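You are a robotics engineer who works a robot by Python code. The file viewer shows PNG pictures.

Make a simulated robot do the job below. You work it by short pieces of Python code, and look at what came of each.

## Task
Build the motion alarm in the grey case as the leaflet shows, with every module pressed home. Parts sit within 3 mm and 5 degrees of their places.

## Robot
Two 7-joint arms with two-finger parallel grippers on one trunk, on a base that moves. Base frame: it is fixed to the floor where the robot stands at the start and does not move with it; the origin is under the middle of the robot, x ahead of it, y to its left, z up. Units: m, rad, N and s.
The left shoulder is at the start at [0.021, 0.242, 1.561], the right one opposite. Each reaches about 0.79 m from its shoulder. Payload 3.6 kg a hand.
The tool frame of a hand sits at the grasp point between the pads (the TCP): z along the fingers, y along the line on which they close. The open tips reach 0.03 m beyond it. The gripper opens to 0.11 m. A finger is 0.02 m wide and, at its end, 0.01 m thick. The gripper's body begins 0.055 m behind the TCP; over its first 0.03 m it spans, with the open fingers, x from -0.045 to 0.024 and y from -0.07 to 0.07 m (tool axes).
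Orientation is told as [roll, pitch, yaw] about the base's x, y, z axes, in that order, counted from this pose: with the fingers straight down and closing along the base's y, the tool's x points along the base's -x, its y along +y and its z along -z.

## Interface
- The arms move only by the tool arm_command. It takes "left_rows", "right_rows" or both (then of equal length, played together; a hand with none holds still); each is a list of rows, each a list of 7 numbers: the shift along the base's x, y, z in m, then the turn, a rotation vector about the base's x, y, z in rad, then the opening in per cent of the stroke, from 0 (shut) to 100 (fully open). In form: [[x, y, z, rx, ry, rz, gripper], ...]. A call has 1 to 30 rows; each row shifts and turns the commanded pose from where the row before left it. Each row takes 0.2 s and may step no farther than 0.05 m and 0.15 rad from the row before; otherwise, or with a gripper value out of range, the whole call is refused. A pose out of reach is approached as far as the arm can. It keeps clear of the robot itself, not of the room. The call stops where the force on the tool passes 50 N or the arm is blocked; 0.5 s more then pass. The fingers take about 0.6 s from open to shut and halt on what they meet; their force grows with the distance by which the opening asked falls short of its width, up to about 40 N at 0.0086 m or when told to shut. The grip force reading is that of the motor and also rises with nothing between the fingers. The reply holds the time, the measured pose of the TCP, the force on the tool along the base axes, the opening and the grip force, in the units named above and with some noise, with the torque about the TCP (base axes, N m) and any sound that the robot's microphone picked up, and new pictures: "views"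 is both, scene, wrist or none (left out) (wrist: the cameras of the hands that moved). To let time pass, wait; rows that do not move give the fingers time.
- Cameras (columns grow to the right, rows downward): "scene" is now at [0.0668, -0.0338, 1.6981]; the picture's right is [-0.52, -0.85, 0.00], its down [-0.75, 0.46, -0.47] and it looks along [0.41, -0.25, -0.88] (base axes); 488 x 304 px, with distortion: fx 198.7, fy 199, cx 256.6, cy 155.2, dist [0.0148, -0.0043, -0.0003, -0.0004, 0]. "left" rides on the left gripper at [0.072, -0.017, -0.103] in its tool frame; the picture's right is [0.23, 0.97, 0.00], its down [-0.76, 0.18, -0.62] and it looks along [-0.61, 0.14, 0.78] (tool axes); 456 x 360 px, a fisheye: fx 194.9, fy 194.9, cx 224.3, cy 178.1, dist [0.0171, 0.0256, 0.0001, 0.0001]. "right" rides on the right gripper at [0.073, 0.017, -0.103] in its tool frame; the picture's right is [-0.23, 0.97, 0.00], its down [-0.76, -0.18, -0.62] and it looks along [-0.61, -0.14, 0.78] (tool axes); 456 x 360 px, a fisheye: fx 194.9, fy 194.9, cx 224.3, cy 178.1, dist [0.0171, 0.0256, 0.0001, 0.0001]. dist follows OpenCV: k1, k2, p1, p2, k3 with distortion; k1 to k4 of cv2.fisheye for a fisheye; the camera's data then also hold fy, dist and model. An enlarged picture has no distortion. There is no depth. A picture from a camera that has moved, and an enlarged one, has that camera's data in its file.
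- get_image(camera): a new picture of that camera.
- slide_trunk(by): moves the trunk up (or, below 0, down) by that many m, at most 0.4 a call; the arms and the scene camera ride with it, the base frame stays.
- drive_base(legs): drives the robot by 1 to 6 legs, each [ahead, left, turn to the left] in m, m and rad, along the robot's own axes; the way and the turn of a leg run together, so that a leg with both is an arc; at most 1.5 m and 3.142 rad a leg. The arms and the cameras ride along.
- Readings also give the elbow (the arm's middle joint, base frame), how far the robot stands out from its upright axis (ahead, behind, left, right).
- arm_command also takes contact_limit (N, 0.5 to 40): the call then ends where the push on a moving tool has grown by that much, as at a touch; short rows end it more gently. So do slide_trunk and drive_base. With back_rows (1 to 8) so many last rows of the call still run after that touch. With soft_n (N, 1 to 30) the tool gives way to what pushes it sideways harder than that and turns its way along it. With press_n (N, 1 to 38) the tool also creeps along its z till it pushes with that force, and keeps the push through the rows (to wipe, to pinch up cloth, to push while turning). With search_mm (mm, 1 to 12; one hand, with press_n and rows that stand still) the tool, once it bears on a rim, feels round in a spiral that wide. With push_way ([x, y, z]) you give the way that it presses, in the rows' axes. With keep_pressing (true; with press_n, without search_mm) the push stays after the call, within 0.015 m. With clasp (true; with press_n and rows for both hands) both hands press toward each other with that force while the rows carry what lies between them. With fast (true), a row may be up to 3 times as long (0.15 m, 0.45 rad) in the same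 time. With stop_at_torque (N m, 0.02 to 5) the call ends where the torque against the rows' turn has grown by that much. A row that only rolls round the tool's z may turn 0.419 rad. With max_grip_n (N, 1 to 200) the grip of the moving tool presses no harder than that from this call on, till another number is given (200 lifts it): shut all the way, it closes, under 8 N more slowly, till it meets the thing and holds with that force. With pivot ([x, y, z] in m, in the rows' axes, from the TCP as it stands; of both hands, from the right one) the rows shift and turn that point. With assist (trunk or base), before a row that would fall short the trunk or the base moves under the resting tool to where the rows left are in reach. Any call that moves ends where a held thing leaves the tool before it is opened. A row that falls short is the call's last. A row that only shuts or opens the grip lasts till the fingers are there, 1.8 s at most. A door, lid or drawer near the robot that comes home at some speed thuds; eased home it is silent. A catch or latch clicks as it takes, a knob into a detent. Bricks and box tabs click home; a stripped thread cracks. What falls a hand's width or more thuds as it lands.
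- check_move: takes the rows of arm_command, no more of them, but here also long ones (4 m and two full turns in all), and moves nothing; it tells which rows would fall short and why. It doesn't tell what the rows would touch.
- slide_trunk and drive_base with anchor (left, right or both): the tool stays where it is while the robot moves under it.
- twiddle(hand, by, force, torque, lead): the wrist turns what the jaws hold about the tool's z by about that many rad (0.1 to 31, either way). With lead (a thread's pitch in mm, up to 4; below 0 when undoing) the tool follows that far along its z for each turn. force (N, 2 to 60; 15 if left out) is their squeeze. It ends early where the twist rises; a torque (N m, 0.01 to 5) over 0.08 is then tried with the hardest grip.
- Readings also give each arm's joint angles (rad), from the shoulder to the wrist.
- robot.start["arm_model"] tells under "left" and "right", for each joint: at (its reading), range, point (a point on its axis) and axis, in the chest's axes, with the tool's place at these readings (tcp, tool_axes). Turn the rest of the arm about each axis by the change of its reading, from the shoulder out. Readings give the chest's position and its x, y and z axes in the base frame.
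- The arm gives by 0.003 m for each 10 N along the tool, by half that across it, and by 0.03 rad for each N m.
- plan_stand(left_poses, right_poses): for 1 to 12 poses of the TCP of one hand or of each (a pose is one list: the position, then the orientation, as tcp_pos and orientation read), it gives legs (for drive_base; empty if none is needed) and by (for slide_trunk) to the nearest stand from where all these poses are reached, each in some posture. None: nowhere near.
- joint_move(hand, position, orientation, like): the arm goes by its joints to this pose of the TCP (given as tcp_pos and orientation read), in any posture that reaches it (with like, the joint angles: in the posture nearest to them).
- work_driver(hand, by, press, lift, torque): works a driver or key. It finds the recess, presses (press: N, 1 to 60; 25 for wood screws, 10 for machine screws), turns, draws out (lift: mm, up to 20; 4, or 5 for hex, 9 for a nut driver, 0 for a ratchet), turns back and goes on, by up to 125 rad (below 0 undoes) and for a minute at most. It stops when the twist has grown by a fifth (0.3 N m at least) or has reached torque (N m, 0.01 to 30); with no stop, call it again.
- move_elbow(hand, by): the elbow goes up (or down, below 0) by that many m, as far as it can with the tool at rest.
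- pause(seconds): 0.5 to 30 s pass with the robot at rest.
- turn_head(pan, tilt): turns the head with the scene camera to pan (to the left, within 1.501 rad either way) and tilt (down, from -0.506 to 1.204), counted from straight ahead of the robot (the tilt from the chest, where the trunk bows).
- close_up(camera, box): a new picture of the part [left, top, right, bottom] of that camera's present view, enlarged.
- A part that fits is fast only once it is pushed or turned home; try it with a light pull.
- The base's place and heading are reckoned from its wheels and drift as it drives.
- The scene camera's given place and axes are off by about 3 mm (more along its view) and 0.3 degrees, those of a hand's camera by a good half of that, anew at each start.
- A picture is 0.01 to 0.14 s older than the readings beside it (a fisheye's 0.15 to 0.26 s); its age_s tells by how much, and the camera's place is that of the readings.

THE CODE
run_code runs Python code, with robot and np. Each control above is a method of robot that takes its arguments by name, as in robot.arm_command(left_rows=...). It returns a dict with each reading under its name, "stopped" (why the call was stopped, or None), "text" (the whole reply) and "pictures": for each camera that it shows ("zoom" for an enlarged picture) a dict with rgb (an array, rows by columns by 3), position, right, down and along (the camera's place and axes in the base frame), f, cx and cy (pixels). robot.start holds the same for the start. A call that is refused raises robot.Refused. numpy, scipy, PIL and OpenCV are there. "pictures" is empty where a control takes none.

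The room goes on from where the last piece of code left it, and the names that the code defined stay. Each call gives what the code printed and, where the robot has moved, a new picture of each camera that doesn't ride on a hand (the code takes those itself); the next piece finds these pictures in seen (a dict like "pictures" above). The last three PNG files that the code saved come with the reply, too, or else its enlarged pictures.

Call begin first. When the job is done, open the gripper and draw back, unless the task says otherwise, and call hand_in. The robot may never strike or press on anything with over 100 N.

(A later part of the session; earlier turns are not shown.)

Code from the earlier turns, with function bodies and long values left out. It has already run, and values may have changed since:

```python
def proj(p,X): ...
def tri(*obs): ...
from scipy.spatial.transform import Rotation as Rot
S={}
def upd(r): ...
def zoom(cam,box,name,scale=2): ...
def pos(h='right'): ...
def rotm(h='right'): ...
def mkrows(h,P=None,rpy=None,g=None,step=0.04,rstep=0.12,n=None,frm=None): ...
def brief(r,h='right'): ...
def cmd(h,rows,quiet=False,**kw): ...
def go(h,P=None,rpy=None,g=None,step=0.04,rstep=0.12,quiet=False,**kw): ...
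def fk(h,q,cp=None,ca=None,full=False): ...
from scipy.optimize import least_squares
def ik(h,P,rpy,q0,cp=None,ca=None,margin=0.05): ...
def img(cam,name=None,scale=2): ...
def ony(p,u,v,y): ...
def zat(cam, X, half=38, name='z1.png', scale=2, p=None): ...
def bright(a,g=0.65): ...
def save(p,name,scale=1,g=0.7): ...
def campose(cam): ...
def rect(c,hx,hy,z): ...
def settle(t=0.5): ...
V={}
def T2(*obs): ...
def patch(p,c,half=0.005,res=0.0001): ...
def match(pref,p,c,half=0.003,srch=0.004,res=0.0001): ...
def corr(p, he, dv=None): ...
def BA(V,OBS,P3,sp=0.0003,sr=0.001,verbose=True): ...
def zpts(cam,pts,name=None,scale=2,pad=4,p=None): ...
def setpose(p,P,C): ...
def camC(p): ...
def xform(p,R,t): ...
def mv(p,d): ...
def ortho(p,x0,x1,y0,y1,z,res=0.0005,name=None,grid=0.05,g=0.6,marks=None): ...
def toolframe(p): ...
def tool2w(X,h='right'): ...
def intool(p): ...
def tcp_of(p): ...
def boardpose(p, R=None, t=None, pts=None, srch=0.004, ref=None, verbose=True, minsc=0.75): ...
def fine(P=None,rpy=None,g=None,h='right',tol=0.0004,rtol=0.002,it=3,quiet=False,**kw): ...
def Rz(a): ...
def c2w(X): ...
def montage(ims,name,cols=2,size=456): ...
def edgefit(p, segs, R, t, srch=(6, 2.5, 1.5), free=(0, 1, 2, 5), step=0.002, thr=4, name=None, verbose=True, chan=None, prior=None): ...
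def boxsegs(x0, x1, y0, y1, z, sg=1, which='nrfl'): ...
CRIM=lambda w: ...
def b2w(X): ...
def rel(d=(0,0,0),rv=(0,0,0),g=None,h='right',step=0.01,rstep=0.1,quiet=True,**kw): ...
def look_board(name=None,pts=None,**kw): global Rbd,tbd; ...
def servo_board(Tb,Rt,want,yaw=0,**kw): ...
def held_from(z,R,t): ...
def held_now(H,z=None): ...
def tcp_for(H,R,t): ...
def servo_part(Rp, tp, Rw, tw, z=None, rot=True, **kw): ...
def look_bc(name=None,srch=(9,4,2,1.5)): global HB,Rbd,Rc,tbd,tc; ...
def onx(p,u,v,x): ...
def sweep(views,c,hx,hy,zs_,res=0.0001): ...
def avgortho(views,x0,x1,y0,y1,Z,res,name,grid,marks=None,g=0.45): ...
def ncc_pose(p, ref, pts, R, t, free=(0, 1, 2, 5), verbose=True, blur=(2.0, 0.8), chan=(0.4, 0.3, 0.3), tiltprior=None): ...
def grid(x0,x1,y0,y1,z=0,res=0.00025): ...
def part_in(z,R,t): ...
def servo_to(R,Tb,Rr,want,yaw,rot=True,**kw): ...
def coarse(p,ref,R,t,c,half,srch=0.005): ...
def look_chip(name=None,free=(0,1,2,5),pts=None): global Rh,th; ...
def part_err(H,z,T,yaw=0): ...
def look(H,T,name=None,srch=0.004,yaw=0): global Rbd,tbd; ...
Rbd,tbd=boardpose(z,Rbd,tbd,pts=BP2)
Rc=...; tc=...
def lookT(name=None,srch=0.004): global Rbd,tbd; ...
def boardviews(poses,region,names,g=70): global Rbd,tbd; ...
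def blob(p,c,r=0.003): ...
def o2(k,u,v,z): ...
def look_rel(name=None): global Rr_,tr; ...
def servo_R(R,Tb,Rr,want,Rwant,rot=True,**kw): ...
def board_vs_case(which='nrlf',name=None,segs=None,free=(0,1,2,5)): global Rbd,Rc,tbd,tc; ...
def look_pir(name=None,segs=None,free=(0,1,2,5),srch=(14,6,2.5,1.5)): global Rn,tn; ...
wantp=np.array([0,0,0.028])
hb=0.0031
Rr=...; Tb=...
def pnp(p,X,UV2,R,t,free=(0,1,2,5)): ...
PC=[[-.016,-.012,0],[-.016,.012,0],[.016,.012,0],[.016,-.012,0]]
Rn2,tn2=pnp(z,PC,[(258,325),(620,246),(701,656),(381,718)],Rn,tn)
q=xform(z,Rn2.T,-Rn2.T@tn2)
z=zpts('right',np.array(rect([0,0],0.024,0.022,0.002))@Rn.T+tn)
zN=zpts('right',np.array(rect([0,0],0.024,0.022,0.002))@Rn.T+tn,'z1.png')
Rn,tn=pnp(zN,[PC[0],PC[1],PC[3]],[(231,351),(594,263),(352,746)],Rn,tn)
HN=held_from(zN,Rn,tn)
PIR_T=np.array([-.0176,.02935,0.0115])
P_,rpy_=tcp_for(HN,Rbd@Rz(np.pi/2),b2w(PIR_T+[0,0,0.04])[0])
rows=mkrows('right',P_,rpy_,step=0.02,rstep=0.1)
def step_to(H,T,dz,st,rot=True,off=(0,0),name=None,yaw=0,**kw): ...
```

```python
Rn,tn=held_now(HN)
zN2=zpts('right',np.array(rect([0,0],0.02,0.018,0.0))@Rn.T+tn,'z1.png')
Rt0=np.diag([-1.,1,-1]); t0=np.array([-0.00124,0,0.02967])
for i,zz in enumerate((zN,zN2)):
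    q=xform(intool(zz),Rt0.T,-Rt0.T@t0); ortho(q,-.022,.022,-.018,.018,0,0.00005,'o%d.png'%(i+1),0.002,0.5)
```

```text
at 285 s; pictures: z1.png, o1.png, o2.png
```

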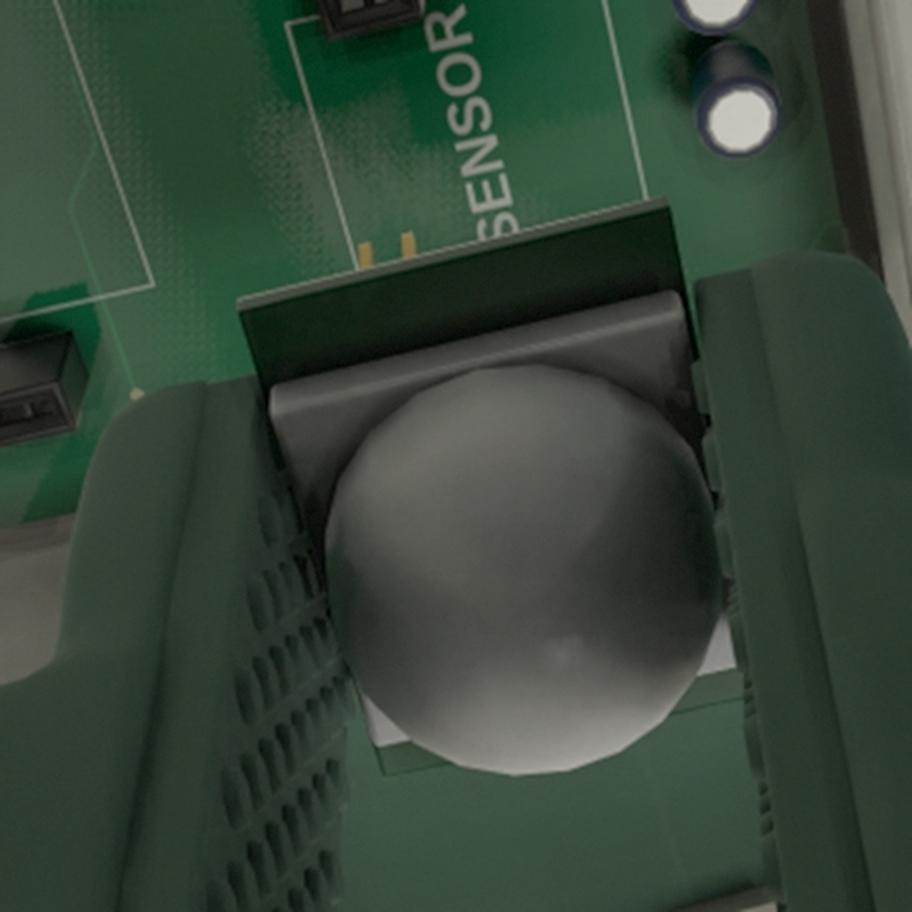

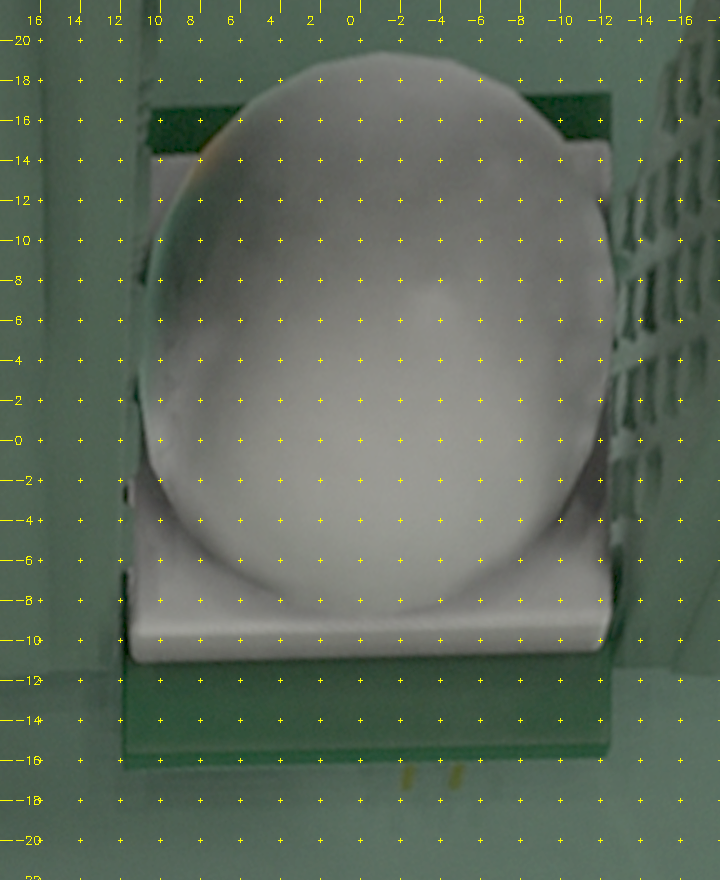

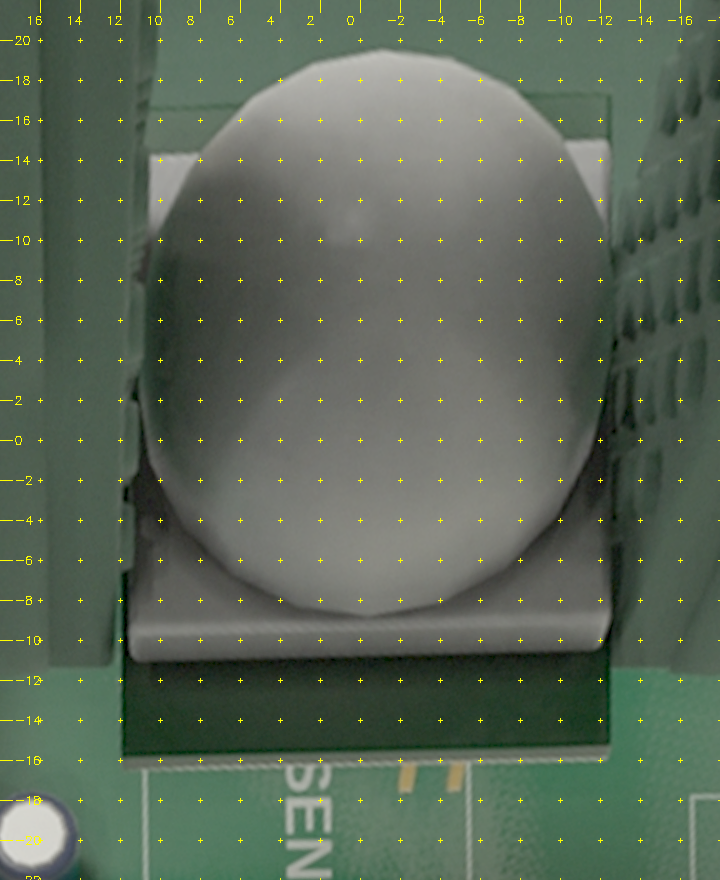

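```python
q=xform(intool(zN2),Rt0.T,-Rt0.T@t0)
X=[PC[0],PC[1],PC[3],[-.0137,-.00535,-.0103],[-.0137,-.0028,-.0103]]; UV=[(240,311),(668,208),(384,775),(365,244),(408,234)]
for free in [(0,1,2,3),(0,1,2,3,4),(0,1,2,3,4,5)]:
    Rq,tq=pnp(q,X,UV,np.eye(3),np.zeros(3),free)
Rq,tq=pnp(q,X,UV,np.eye(3),np.zeros(3),(0,1,2,3,4))
print(proj(q,np.array([[.016,.010,0],[-.0115,-.011,0],[-.0115,.011,0]])@Rq.T+tq)*2+.5)
```

```text
pnp [ 0.13 -0.1   0.97] [-2.7  0.   0. ] [-0.4  0.2  0.4  0.2  0.3 -0.4  0.   0.  -0.2 -0.1]
pnp [ 0.18 -0.12  0.86] [-2.67 -0.29  0.01] [-0.3 -0.1  0.2 -0.   0.2 -0.2  0.1  0.2 -0.1  0.1]
pnp [ 0.19 -0.13  0.83] [-2.74 -0.29 -0.04] [-0.2 -0.1  0.2 -0.   0.1 -0.2  0.1  0.2 -0.2  0.1]
pnp [ 0.18 -0.12  0.86] [-2.67 -0.29  0.01] [-0.3 -0.1  0.2 -0.   0.2 -0.2  0.1  0.2 -0.1  0.1]
[[731.394  698.6731]
 [279.3384 379.4682]
 [665.417  288.1231]]
at 285 s; pictures: none, as the robot has not moved
```

```python
HN=(Rt0@Rq, t0+Rt0@tq)
Y9=np.pi/2
st=look(HN,PIR_T,yaw=Y9)
for dz in (0.028,0.014,0.0095):
    r,st=step_to(HN,PIR_T,dz,st,yaw=Y9,name='z1.png')
    if r['stopped']: break
z2_=zpts('right',b2w(rect([-.0176,.025],0.02,0.02,0.012)),'z2.png')
```

```text
board [ 571.4  -159.7   804.32] [ -0.05   0.04 -11.75] 19 rms 0.25
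  part off its seat [-1.82  3.49 38.51] [-2.67 -0.38 -0.39]
board [ 570.1  -159.77  804.49] [ -0.16  -0.1  -11.72] 17 rms 0.30
  part off its seat [ 0.09  0.37 28.54] [ 0.24  0.1  -0.31]
board [ 569.85 -159.33  803.94] [ -0.07  -0.17 -11.75] 14 rms 0.11
  part off its seat [-0.52 -0.31 13.81] [-0.2  -0.33  0.2 ]
board [ 571.61 -159.67  805.84] [ -0.04  -0.16 -11.76] 14 rms 0.00
  part off its seat [-0.39 -0.32  9.48] [0.18 0.13 0.15]
at 289 s; pictures: scene, z1.png, z2.png
```

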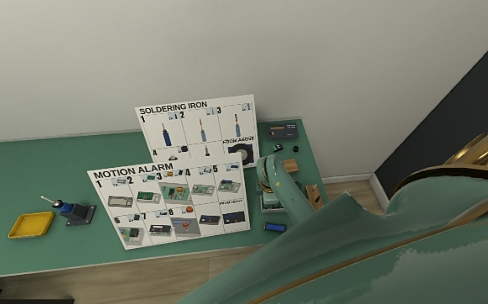

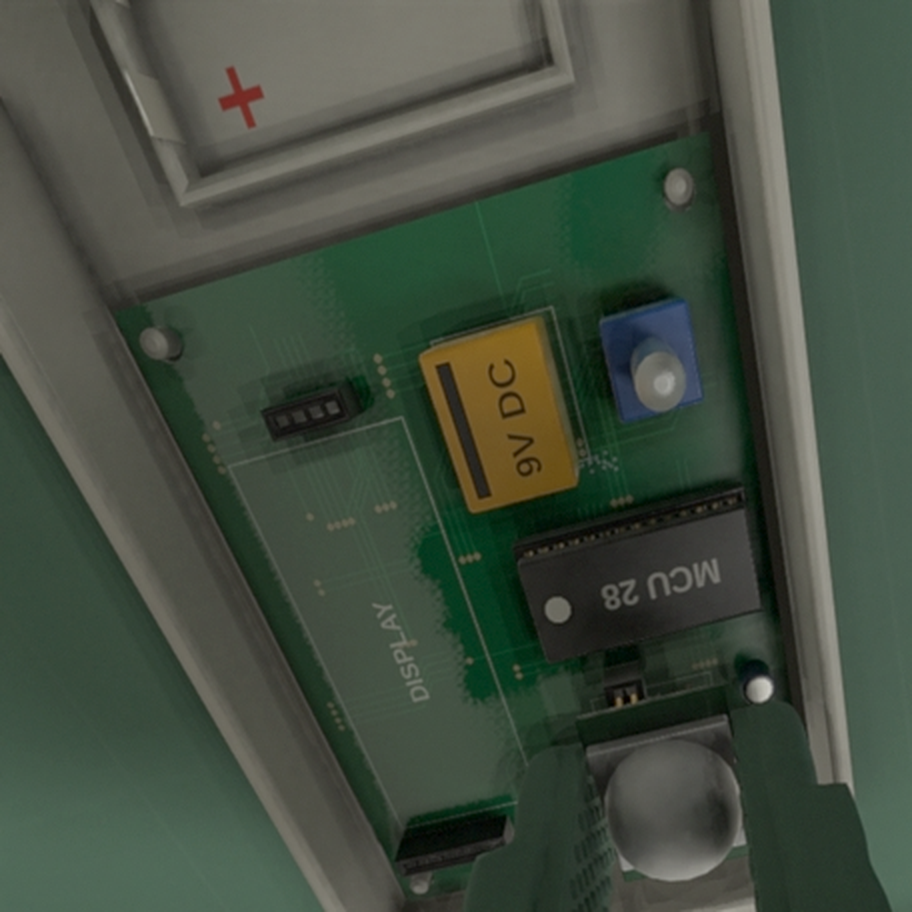

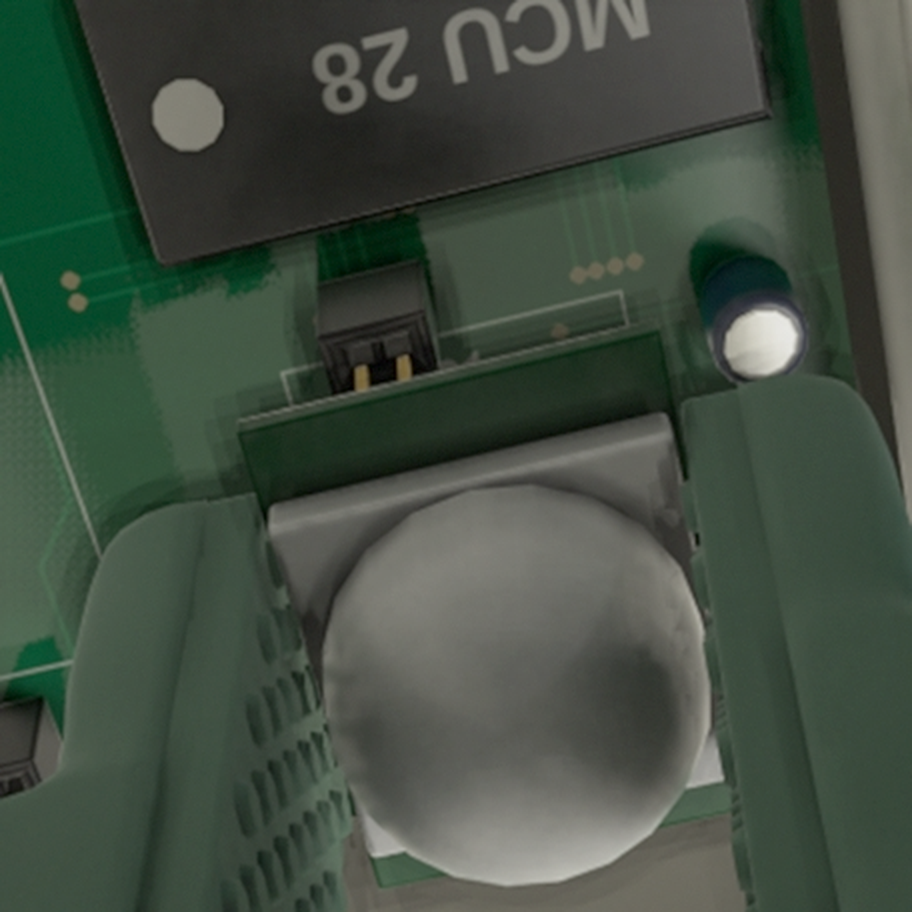

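```python
for dz in (0.0075,0.0055,0.003,0.001):
    r,st=step_to(HN,PIR_T,dz,st,yaw=Y9,rot=False,step=0.001,contact_limit=5)
    print('   F',S['right_wrist_force'])
    if r['stopped']: break
z2_=zpts('right',b2w(rect([-.0176,.025],0.02,0.02,0.012)),'z2.png')
```

```text
board [ 570.52 -159.18  805.38] [ -0.06  -0.2  -11.79] 15 rms 0.18
  part off its seat [0.72 0.77 7.58] [0.31 0.15 0.21]
   F [0.2, -0.4, 1.6]
board [ 570.39 -160.4   803.29] [ -0.13  -0.31 -11.73] 15 rms 0.18
  part off its seat [0.63 0.42 6.83] [0.39 0.09 0.18]
   F [-0.2, 0.0, -0.3]
['heard: snap']
board [ 569.83 -160.36  804.87] [ -0.2    0.05 -11.59] 14 rms 0.16
  part off its seat [-0.09 -0.14  1.43] [ 0.07 -0.1   0.03]
   F [2.1, 0.2, 3.2]
board [ 569.75 -160.32  804.78] [ -0.17   0.12 -11.58] 13 rms 0.14
  part off its seat [-0.12 -0.11  1.41] [ 0.08 -0.03  0.02]
   F [0.7, -0.3, 4.7]
at 295 s; pictures: scene, z2.png
```

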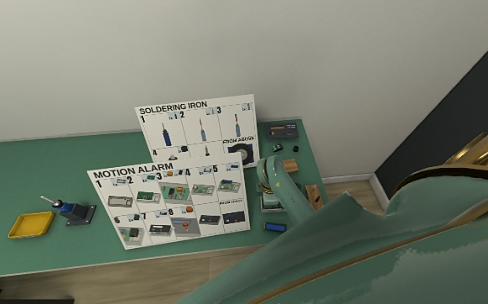

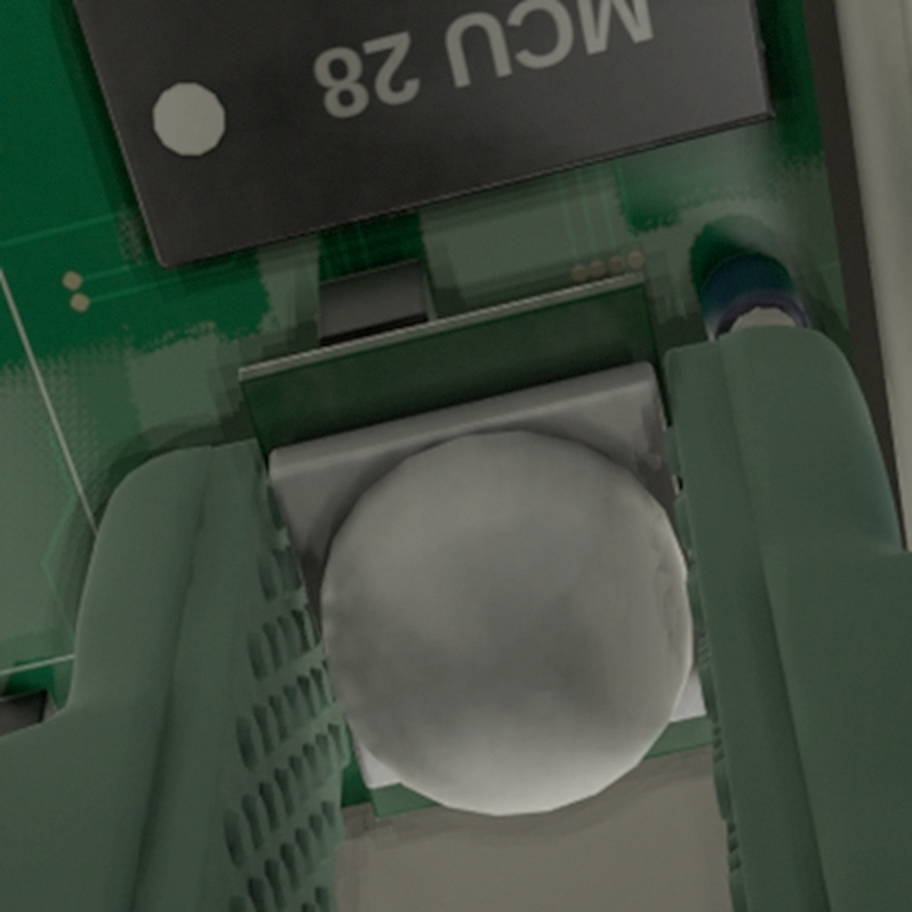

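```python
r=cmd('right',[[0,0,0,0,0,0,0]]*8,press_n=10,push_way=[0,0,-1]); st=look(HN,PIR_T,yaw=Y9)
def unload(limit=1.5,n=6):
    for i in range(n):
        r=settle(0.5); F=r['right_wrist_force'][2]
        if F<limit: break
        rel([0,0,float(np.clip(F*0.0003,0.0005,0.003))])
    brief(r)
unload()
cmd('right',[[0,0,0,0,0,0,24.5]]); settle(0.5)
rel([0,0,0.05],step=0.008,quiet=False)
cv_=boardviews([([0.565,-0.15,0.895],[0,0,1.37]),([0.56,-0.15,0.895],[0,0,2.6])],rect([-.0176,.029],0.022,0.022,0.012),['z1.png','z2.png'],g=70)
z=board_vs_case(name='e1.png')
```

```text
right pos [ 0.5614 -0.1297  0.8465] rpy [0.048, 0.007, 1.368] F [0.0, -0.7, 10.2] T [0.01, 0.05, 0.03] w 0.0234 gf 18.5 | stop: None []
board [ 569.81 -160.19  804.65] [ -0.07   0.06 -11.55] 14 rms 0.29
  part off its seat [-0.11 -0.06  1.5 ] [ 0.12  0.08 -0.02]
right pos [ 0.5614 -0.1296  0.8466] rpy [0.047, 0.006, 1.37] F [0.3, 0.0, 0.8] T [0.04, 0.04, -0.02] w 0.0234 gf 18.7 | stop: None []
right pos [ 0.5611 -0.1295  0.8466] rpy [0.046, 0.008, 1.371] F [-0.8, -0.1, 0.7] T [0.02, 0.01, 0.01] w 0.0269 gf 0.1 | stop: None []
right pos [ 0.561  -0.1294  0.8979] rpy [0.042, 0.007, 1.37] F [0.6, 0.2, 0.3] T [0.01, -0.01, -0.01] w 0.0269 gf 0.0 | stop: None []
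board [ 570.16 -159.5   803.95] [ -0.23   0.04 -11.06] 16 rms 0.29
board [ 569.6  -158.5   803.58] [  0.2    0.03 -10.99] 16 rms 0.15
board [ 569.74 -158.51  803.57] [  0.19   0.11 -11.02] 13 rms 0.11
fit [ 570.07 -158.44  803.79] [  0.     0.   -11.01] n 244/252 med 0.20 px
  board in case [-0.32 -0.14 -0.22] [ 0.19  0.11 -0.01]
at 306 s; pictures: scene, z1.png, z2.png, e1.png
```

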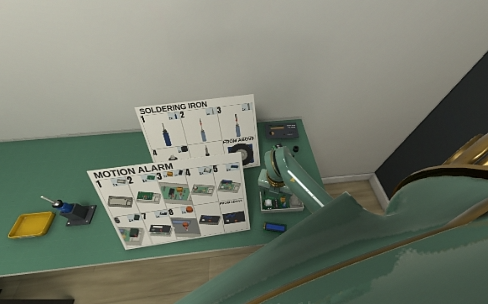

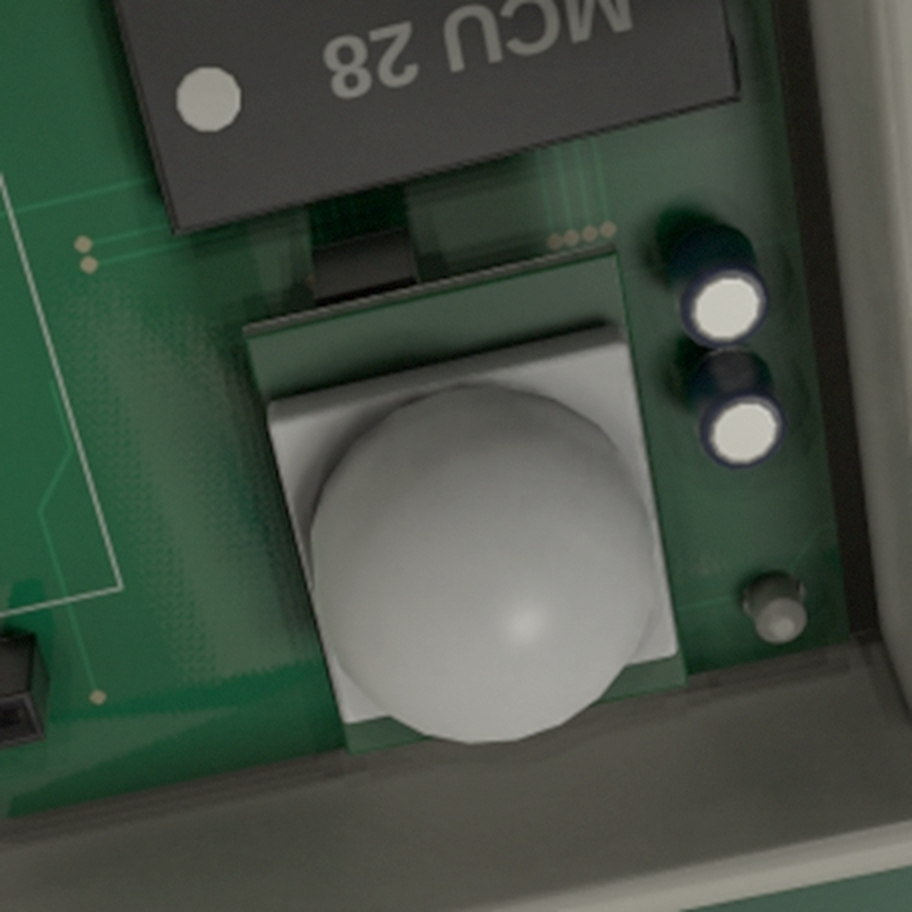

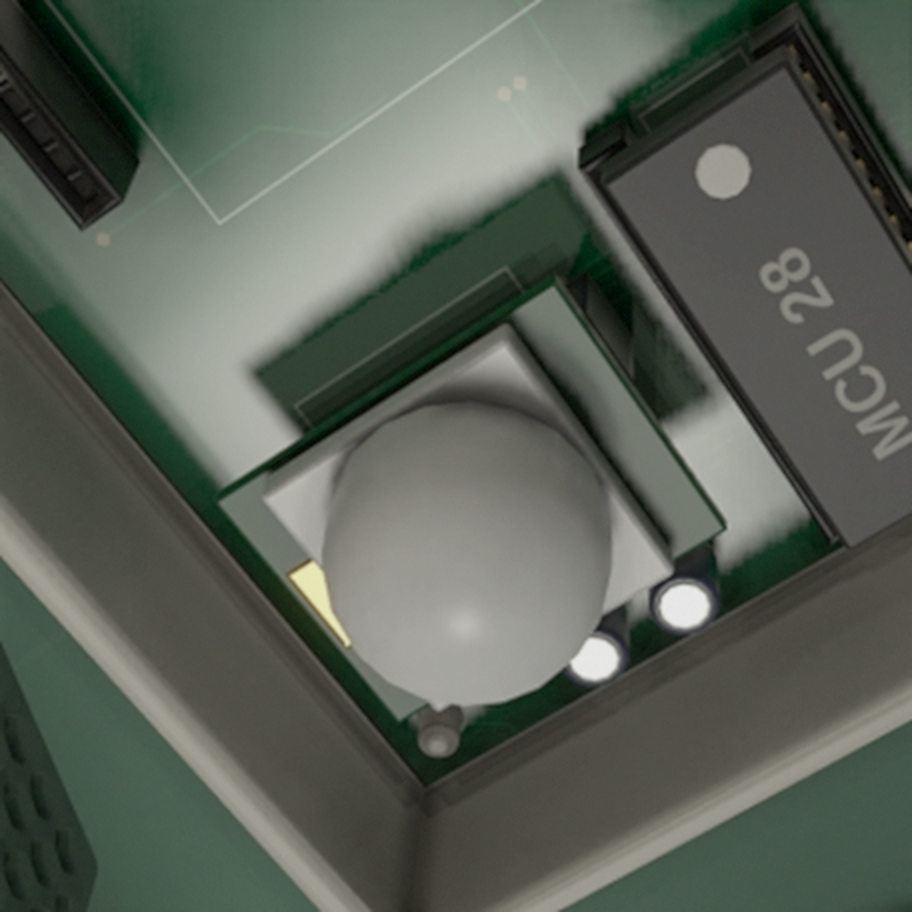

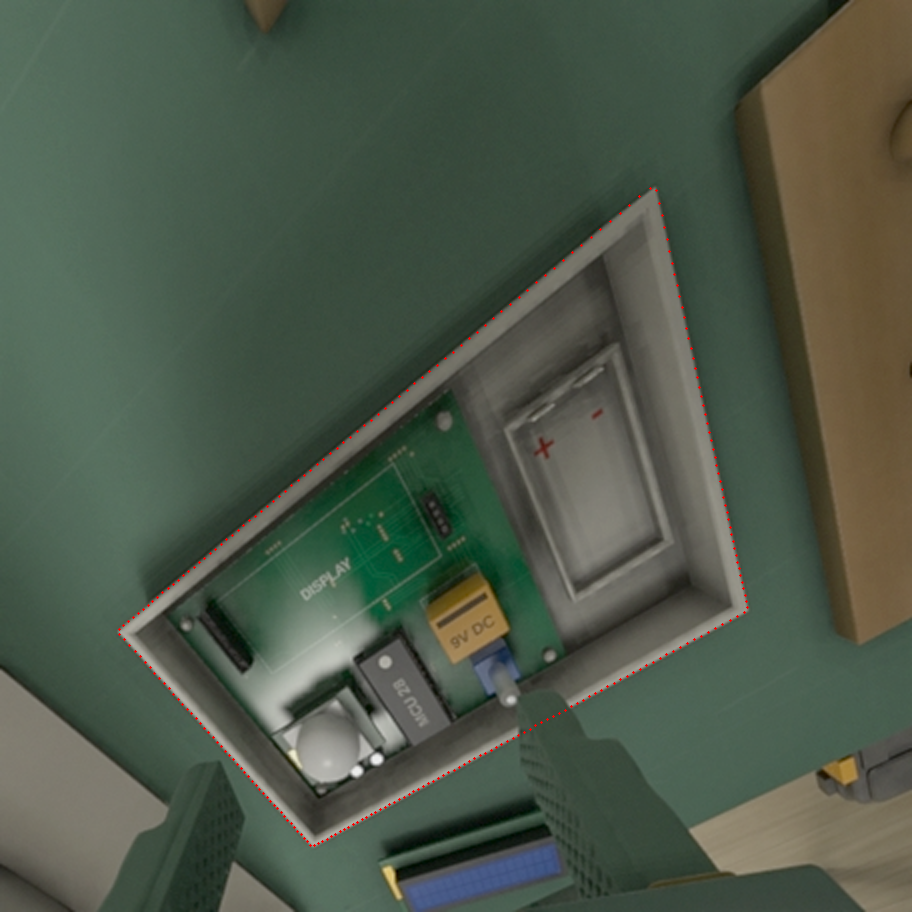

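```python
print(T2((cv_[0],246,337),(cv_[1],556,285)),T2((cv_[0],616,257),(cv_[1],724,529)))
BINC=((tbd-tc)@Rc, Rc.T@Rbd)
go('right',[0.52,-0.15,0.90],[0,0,2.76],g=100,quiet=True)
fine([0.475,-0.135,0.89],[0,0,2.76],it=1); print(S['right_joint angles'],S['right_elbow'])
p=img('right')
V['d2']=zpts('right',rect([0.465,-0.125],0.035,0.048,0.81),'z1.png',p=p)
fine([0.475,-0.15,0.89],[0,0,1.6],it=1)
V['d3']=zpts('right',rect([0.465,-0.125],0.035,0.048,0.81),'z2.png')
save(V['d1'],'z3.png',2)
```

```text
(array([-0.0058,  0.0131,  0.0132]), [0.0, 0.0]) (array([-0.0296,  0.0133,  0.0133]), [0.1, 0.1])
right pos [ 0.4739 -0.1355  0.8915] rpy [-0.003, -0.008, 2.765] F [1.3, 0.5, -0.9] T [0.02, 0.02, -0.04] w 0.1101 gf 0.2 | stop: None []
[-0.328, 0.145, -0.209, 2.026, 2.534, 2.028, 0.244] [0.229, -0.2839, 1.0896]
right pos [ 0.4758 -0.1481  0.8888] rpy [0.005, 0.005, 1.596] F [0.1, -0.8, -0.6] T [-0.02, -0.03, 0.01] w 0.1101 gf 0.0 | stop: None []
at 311 s; pictures: scene, z1.png, z2.png, z3.png
```

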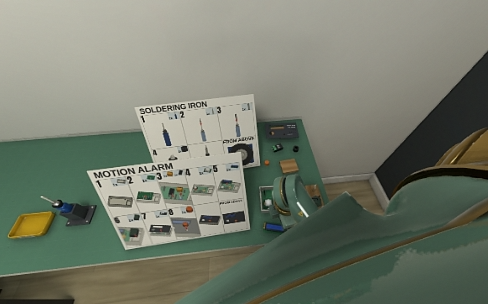

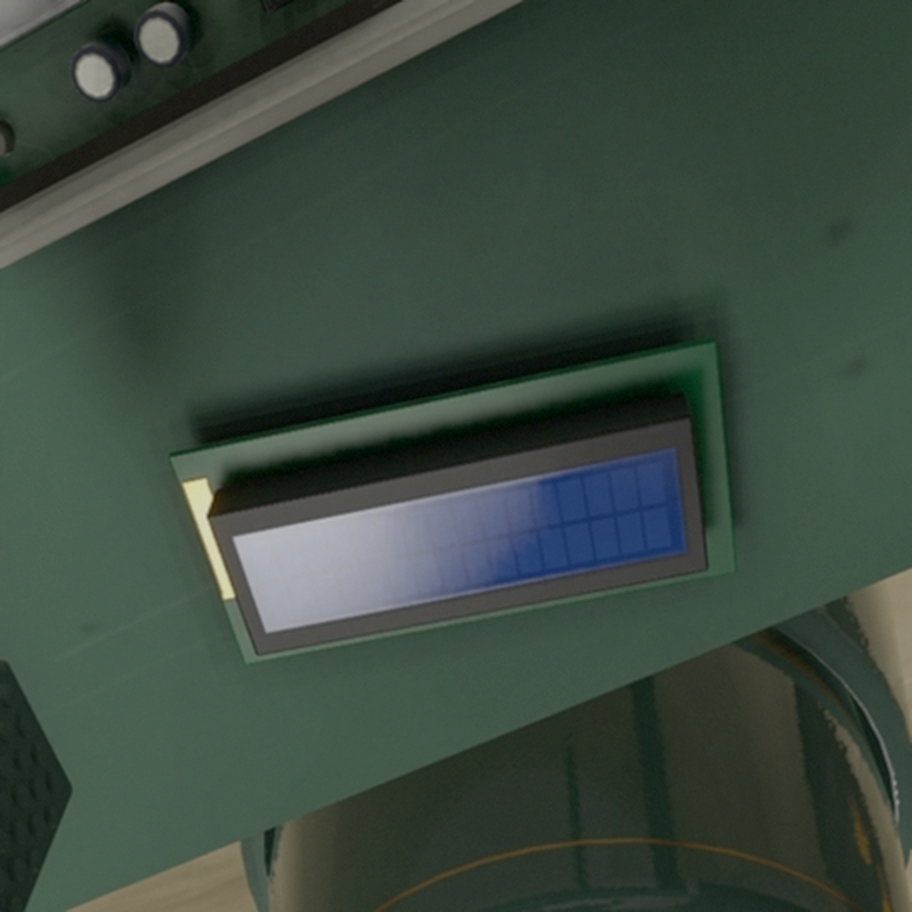

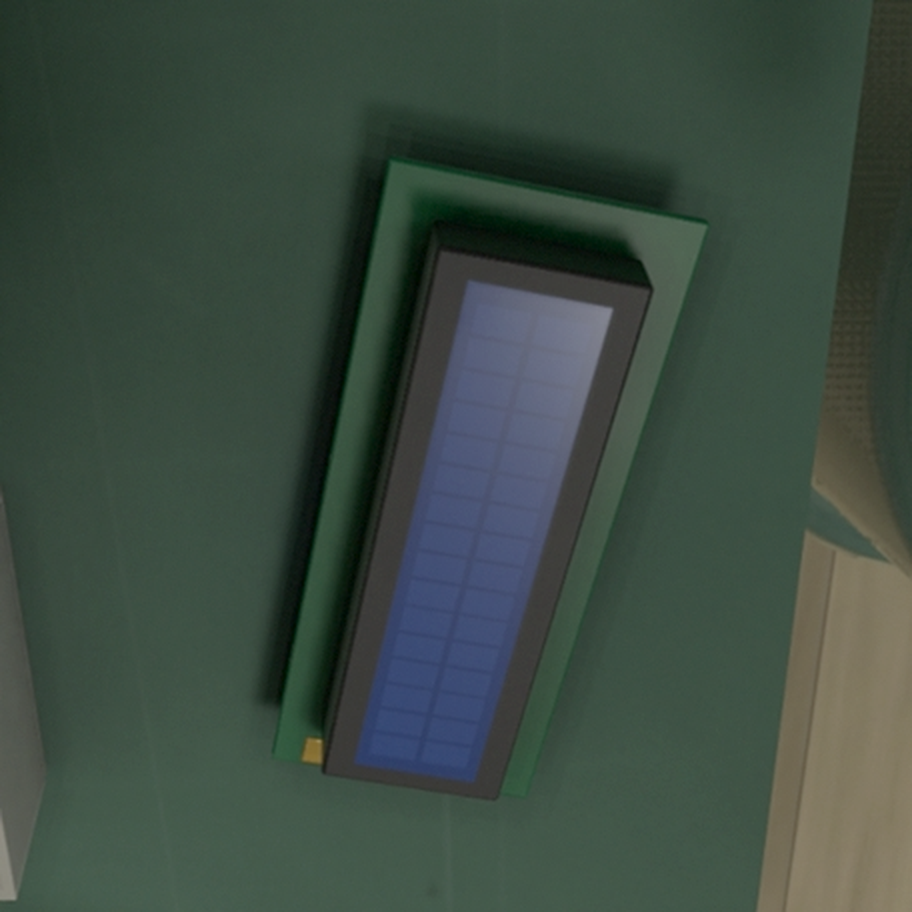

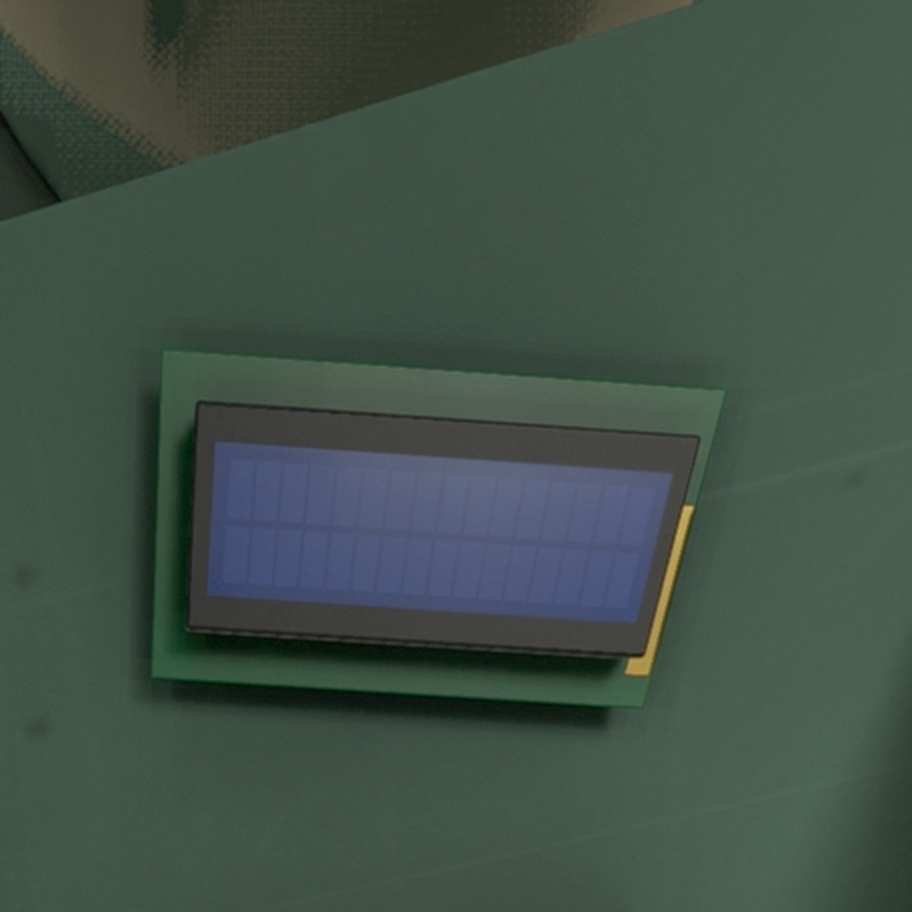

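```python
lc={'FL':[(643,710),(171,458),(273,754)],'FR':[(152,678),(715,344),(390,162)],'NR':[(162,350),(735,571),(708,226)],'NL':[(726,390),(247,663),(526,796)],
'bFL':[(644,654),(209,516),(323,773)],'bFR':[(188,628),(691,418),(440,248)],'bNR':[(198,402),(707,569),(653,290)],'bNL':[(701,436),(258,653),(498,799)],
'sFL':[(637,623),(233,536),(356,763)],'sFR':[(208,595),(676,448),(469,280)],'sNR':[(215,441),(686,554),(613,308)],'sNL':[(673,473),(266,633),(475,782)]}
Lw={k:T2(*[(n,*uv) for n,uv in zip(('d1','d2','d3'),v)]) for k,v in lc.items()}
for k in ('FL','FR','NR','NL'): print(k,Lw[k])
ay=Lw['FL'][0]+Lw['NL'][0]-Lw['FR'][0]-Lw['NR'][0]; print(np.linalg.norm(ay)/2,np.linalg.norm(Lw['FL'][0]-Lw['NL'][0]))
Rd=Rz(np.arctan2(ay[1],ay[0])-np.pi/2); td=np.mean([Lw[k][0] for k in ('FL','FR','NR','NL')],0)
LC=[[.018,.04,0],[.018,-.04,0],[-.018,-.04,0],[-.018,.04,0]]
VD={}
for i,n in enumerate(('d1','d2','d3')):
    R_,t_=pnp(V[n],LC,[lc[k][i] for k in ('FL','FR','NR','NL')],Rd,td); VD[n]=xform(V[n],R_.T,-R_.T@t_)
for k,v in lc.items(): 
    X,e=T2(*[(VD[n],*uv) for n,uv in zip(('d1','d2','d3'),v)]); print(k,np.round(X*1000,2),e)
print('gold',[np.round(o2(VD['d2'],u,v,0.0008)*1000,1) for u,v in [(183,481),(207,477),(223,600)]],[np.round(o2(VD['d1'],u,v,0.0008)*1000,1) for u,v in [(694,505),(650,676),(625,675)]])
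```

```text
FL (array([ 0.4992, -0.0969,  0.8075]), [0.3, 0.1, 0.3])
FR (array([ 0.4685, -0.1702,  0.8088]), [0.3, 0.2, 0.1])
NR (array([ 0.4356, -0.1564,  0.8077]), [0.4, 0.3, 0.3])
NL (array([ 0.4662, -0.0829,  0.8072]), [0.2, 0.3, 0.4])
0.0794801043569941 0.03585638305022454
pnp [ 467.37 -126.75  806.8 ] [  0.     0.   -22.74] [-0.2 -0.4 -0.1  0.2  0.  -0.1  0.2  0.2]
pnp [ 466.64 -126.06  805.53] [  0.     0.   -22.91] [ 0.3 -0.4 -0.4 -0.6 -0.1  0.7  0.1  0.5]
pnp [ 467.29 -125.43  805.66] [  0.     0.   -22.64] [ 0.1  0.8  0.5 -0.2 -0.3 -0.1 -0.4 -0.5]
FL [17.99 40.12 -0.25] [0.1, 0.2, 0.2]
FR [ 18.01 -40.02   0.42] [0.1, 0.1, 0.1]
NR [-18.03 -40.    -0.27] [0.0, 0.1, 0.1]
NL [-18.05  40.06  -0.12] [0.1, 0.1, 0.2]
bFL [11.65 34.85  9.3 ] [0.3, 0.1, 0.2]
bFR [ 11.77 -34.8    9.32] [0.1, 0.1, 0.0]
bNR [-11.88 -34.81   8.94] [0.1, 0.2, 0.1]
bNL [-12.08  35.17   8.53] [0.1, 0.2, 0.2]
sFL [ 7.91 32.51  9.27] [0.1, 0.2, 0.2]
sFR [  7.97 -32.17   9.52] [0.2, 0.2, 0.0]
sNR [ -8.19 -32.15   9.62] [0.0, 0.1, 0.1]
sNL [-8.18 32.31  9.7 ] [0.2, 0.1, 0.1]
gold [array([14.4, 39.4,  0.8]), array([14.3, 35.7,  0.8]), array([-5.6, 39.9,  0.8])] [array([-6.1, 39.4,  0.8]), array([13.8, 39.5,  0.8]), array([13.8, 35.5,  0.8])]
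at 311 s; pictures: none, as the robot has not moved
```

```python
for n in VD:
    out=[]
    for w,ax_ in zip('nrfl',(0,1,0,1)):
        R_,t_=edgefit(VD[n],boxsegs(-.008,.008,-.032,.032,0.0093,1,w),np.eye(3),np.zeros(3),srch=(4,2,1.5),free=(ax_,),verbose=False,chan=(0,0,1),step=0.001)
        out.append(round(({'n':-.008,'f':.008,'r':-.032,'l':.032}[w]+t_[ax_])*1000,2))
    print(n,out)
LCDS=boxsegs(-.0081,.0081,-.0323,.0323,0.0093,1,'nrfl')
def look_lcd(name=None,free=(0,1,2,5),srch=(12,6,2.5,1.5)):
    global Rd,td
    z=zpts('right',np.array(rect([0,0],0.024,0.046,0.004))@Rd.T+td)
    Rd,td=edgefit(z,LCDS,Rd,td,srch=srch,free=free,step=0.001,name=name,chan=(0,0,1),thr=8)
    return (z,*part_in(z,Rd,td))
td=np.array([0.467,-0.126,0.806]); Rd=Rz(np.radians(-22.75))
wantd=np.array([0,0,0.0352])
fine(td+[0,0,0.07],[0,0,np.radians(-22.75)+np.pi],g=74,it=1)
z,Tb,Rr=look_lcd()
for dz in (0.014,0.004,0.0):
    r=servo_to(Rd,Tb,Rr,wantd+[0,0,dz],np.pi,rot=dz>0.003,step=0.004,contact_limit=6); z,Tb,Rr=look_lcd('e1.png')
    if r['stopped']: break
```

```text
d1 [np.float64(-8.24), np.float64(-32.19), np.float64(7.91), np.float64(32.2)]
d2 [np.float64(-8.23), np.float64(-32.25), np.float64(8.1), np.float64(32.63)]
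d3 [np.float64(-8.19), np.float64(-32.13), np.float64(8.13), np.float64(32.79)]
right pos [ 0.4672 -0.1257  0.8769] rpy [-0.003, -0.001, 2.746] F [-0.3, 0.7, 0.7] T [0.0, -0.05, -0.01] w 0.0811 gf 0.1 | stop: None []
fit [ 466.52 -126.94  807.48] [  0.     0.   -22.74] n 160/160 med 0.07 px
  tcp in part [-0.56  0.28 69.02] [  -0.1    -0.06 -179.9 ]
fit [ 466.97 -125.84  807.2 ] [  0.     0.   -22.74] n 160/160 med 0.05 px
  tcp in part [-0.1   0.17 49.19] [ -0.24  -0.03 179.99]
fit [ 465.11 -126.81  807.97] [  0.     0.   -22.66] n 160/160 med 0.05 px
  tcp in part [ 0.45 -0.16 39.11] [   0.38   -0.08 -179.99]
fit [ 465.57 -126.41  806.65] [  0.     0.   -22.66] n 160/160 med 0.06 px
  tcp in part [ 0.31 -0.19 35.25] [   0.42   -0.11 -179.96]
at 318 s; pictures: scene, e1.png
```

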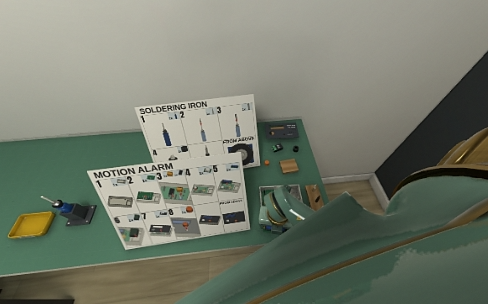

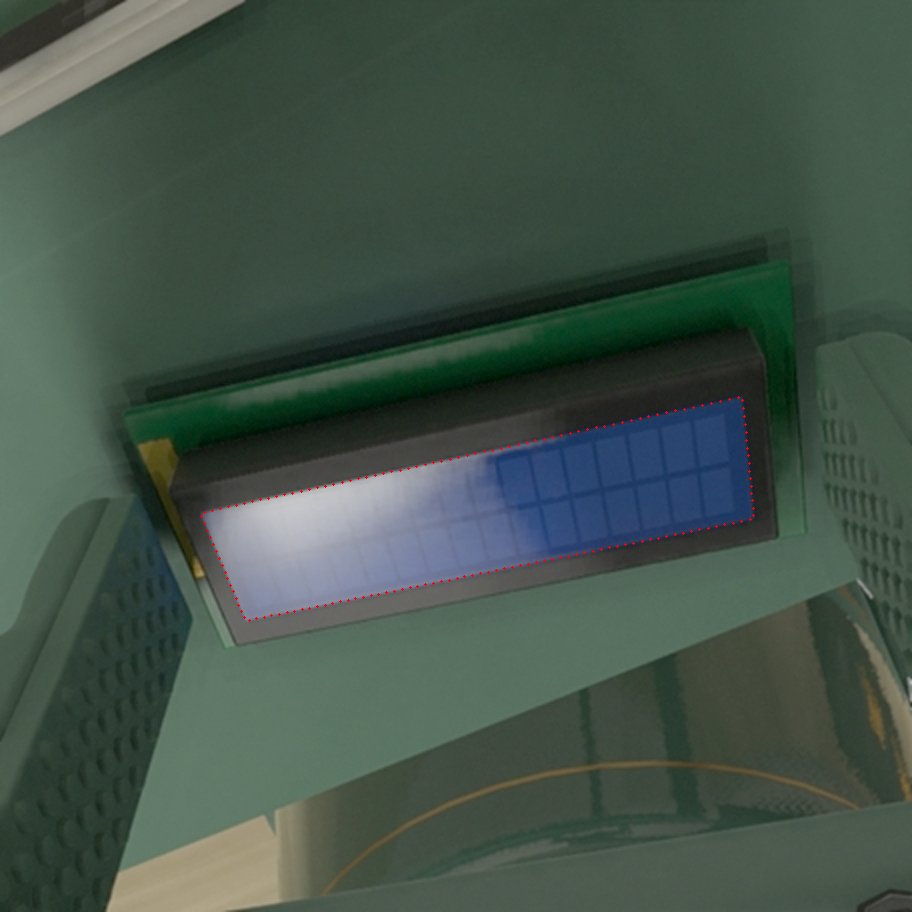

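```python
cmd('right',[[0,0,0,0,0,0,0]],max_grip_n=22); brief(settle(0.6))
z,Tb,Rr=look_lcd(); HD=held_from(z,Rd,td)
rel([0,0,0.025],step=0.005); brief(settle(0.6)); Rd,td=held_now(HD)
zD,Tb,Rr=look_lcd('e1.png'); HD=held_from(zD,Rd,td)
ortho(xform(zD,Rd.T,-Rd.T@td),-.03,.03,-.048,.048,0,0.0001,'o1.png',0.005,0.5,marks=LC);
```

```text
right pos [ 0.4665 -0.1243  0.8426] rpy [0.009, -0.001, 2.747] F [-0.1, -0.7, -0.4] T [-0.01, -0.02, 0.01] w 0.0692 gf 18.9 | stop: None []
right pos [ 0.4667 -0.1266  0.8438] rpy [0.009, -0.001, 2.747] F [-0.6, 0.8, -0.3] T [0.01, 0.0, -0.02] w 0.0692 gf 19.0 | stop: None []
fit [ 465.37 -128.32  806.79] [  0.     0.   -22.72] n 160/160 med 0.04 px
  tcp in part [ 0.3   0.1  34.74] [   0.44   -0.05 -179.94]
right pos [ 0.4678 -0.128   0.8685] rpy [0.009, -0.001, 2.747] F [-0.2, 1.0, 0.5] T [-0.02, 0.01, 0.0] w 0.0692 gf 19.5 | stop: None []
fit [ 465.12 -127.23  832.2 ] [ -0.08   0.01 -22.67] n 160/160 med 0.04 px
  tcp in part [ 0.3   0.04 34.77] [   0.36   -0.01 -179.99]
at 322 s; pictures: scene, e1.png, o1.png
```

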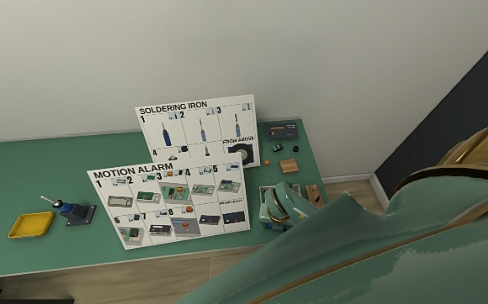

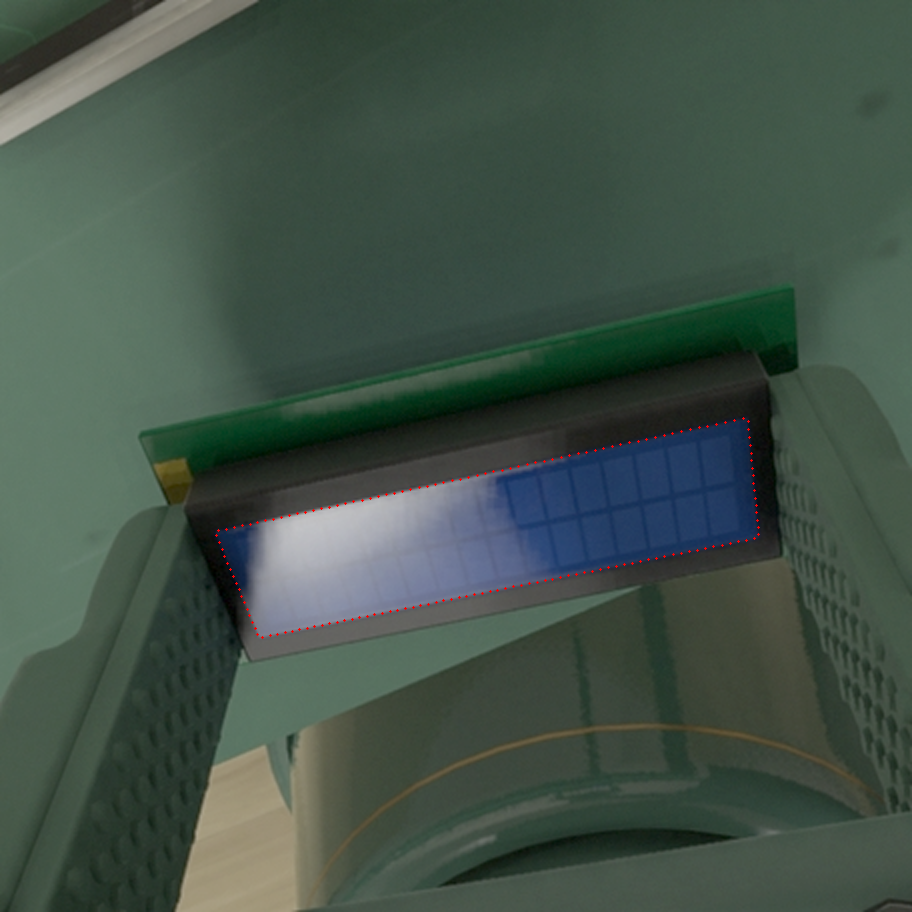

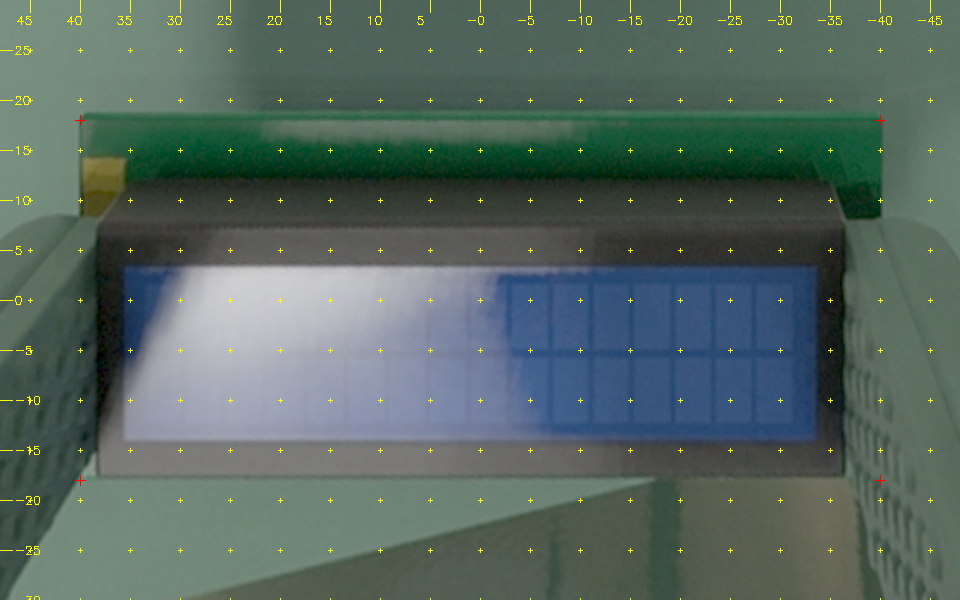

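```python
LCD_T=np.array([.02295,.0021,0.0132])
go('right',[pos()[0],pos()[1]-0.005,0.905],step=0.02,quiet=True)
P_,rpy_=tcp_for(HD,Rbd,b2w(LCD_T+[-0.02,0,0.05])[0]); print(P_,rpy_)
fine(P_,rpy_,it=1,step=0.02)
sg=boxsegs(-.0486,.0486,-.09925,.0587,0.0207,1,'f')+boxsegs(-.01,.0486,-.09925,.0587,0.0207,1,'rl')
z=board_vs_case(segs=sg,name='e1.png'); print('before',BINC[0]*1000,np.degrees(Rot.from_matrix(BINC[1]).as_euler('xyz')))
```

```text
[ 0.5735 -0.1574  0.9015] [ 0.0031 -0.0021  2.9495]
right pos [ 0.5736 -0.1574  0.9018] rpy [0.005, -0.007, 2.946] F [-1.1, 0.2, -0.7] T [-0.04, 0.02, 0.0] w 0.0692 gf 19.0 | stop: None []
board [ 567.57 -160.69  803.34] [ -0.09  -0.1  -10.93] 12 rms 0.12
fit [ 567.39 -160.59  803.41] [  0.     0.   -11.04] n 121/136 med 0.11 px
  board in case [ 0.2  -0.07 -0.06] [-0.09 -0.1   0.11]
before [-0.3153 -0.1395 -0.2212] [ 0.1863  0.1131 -0.0059]
at 325 s; pictures: scene, e1.png
```

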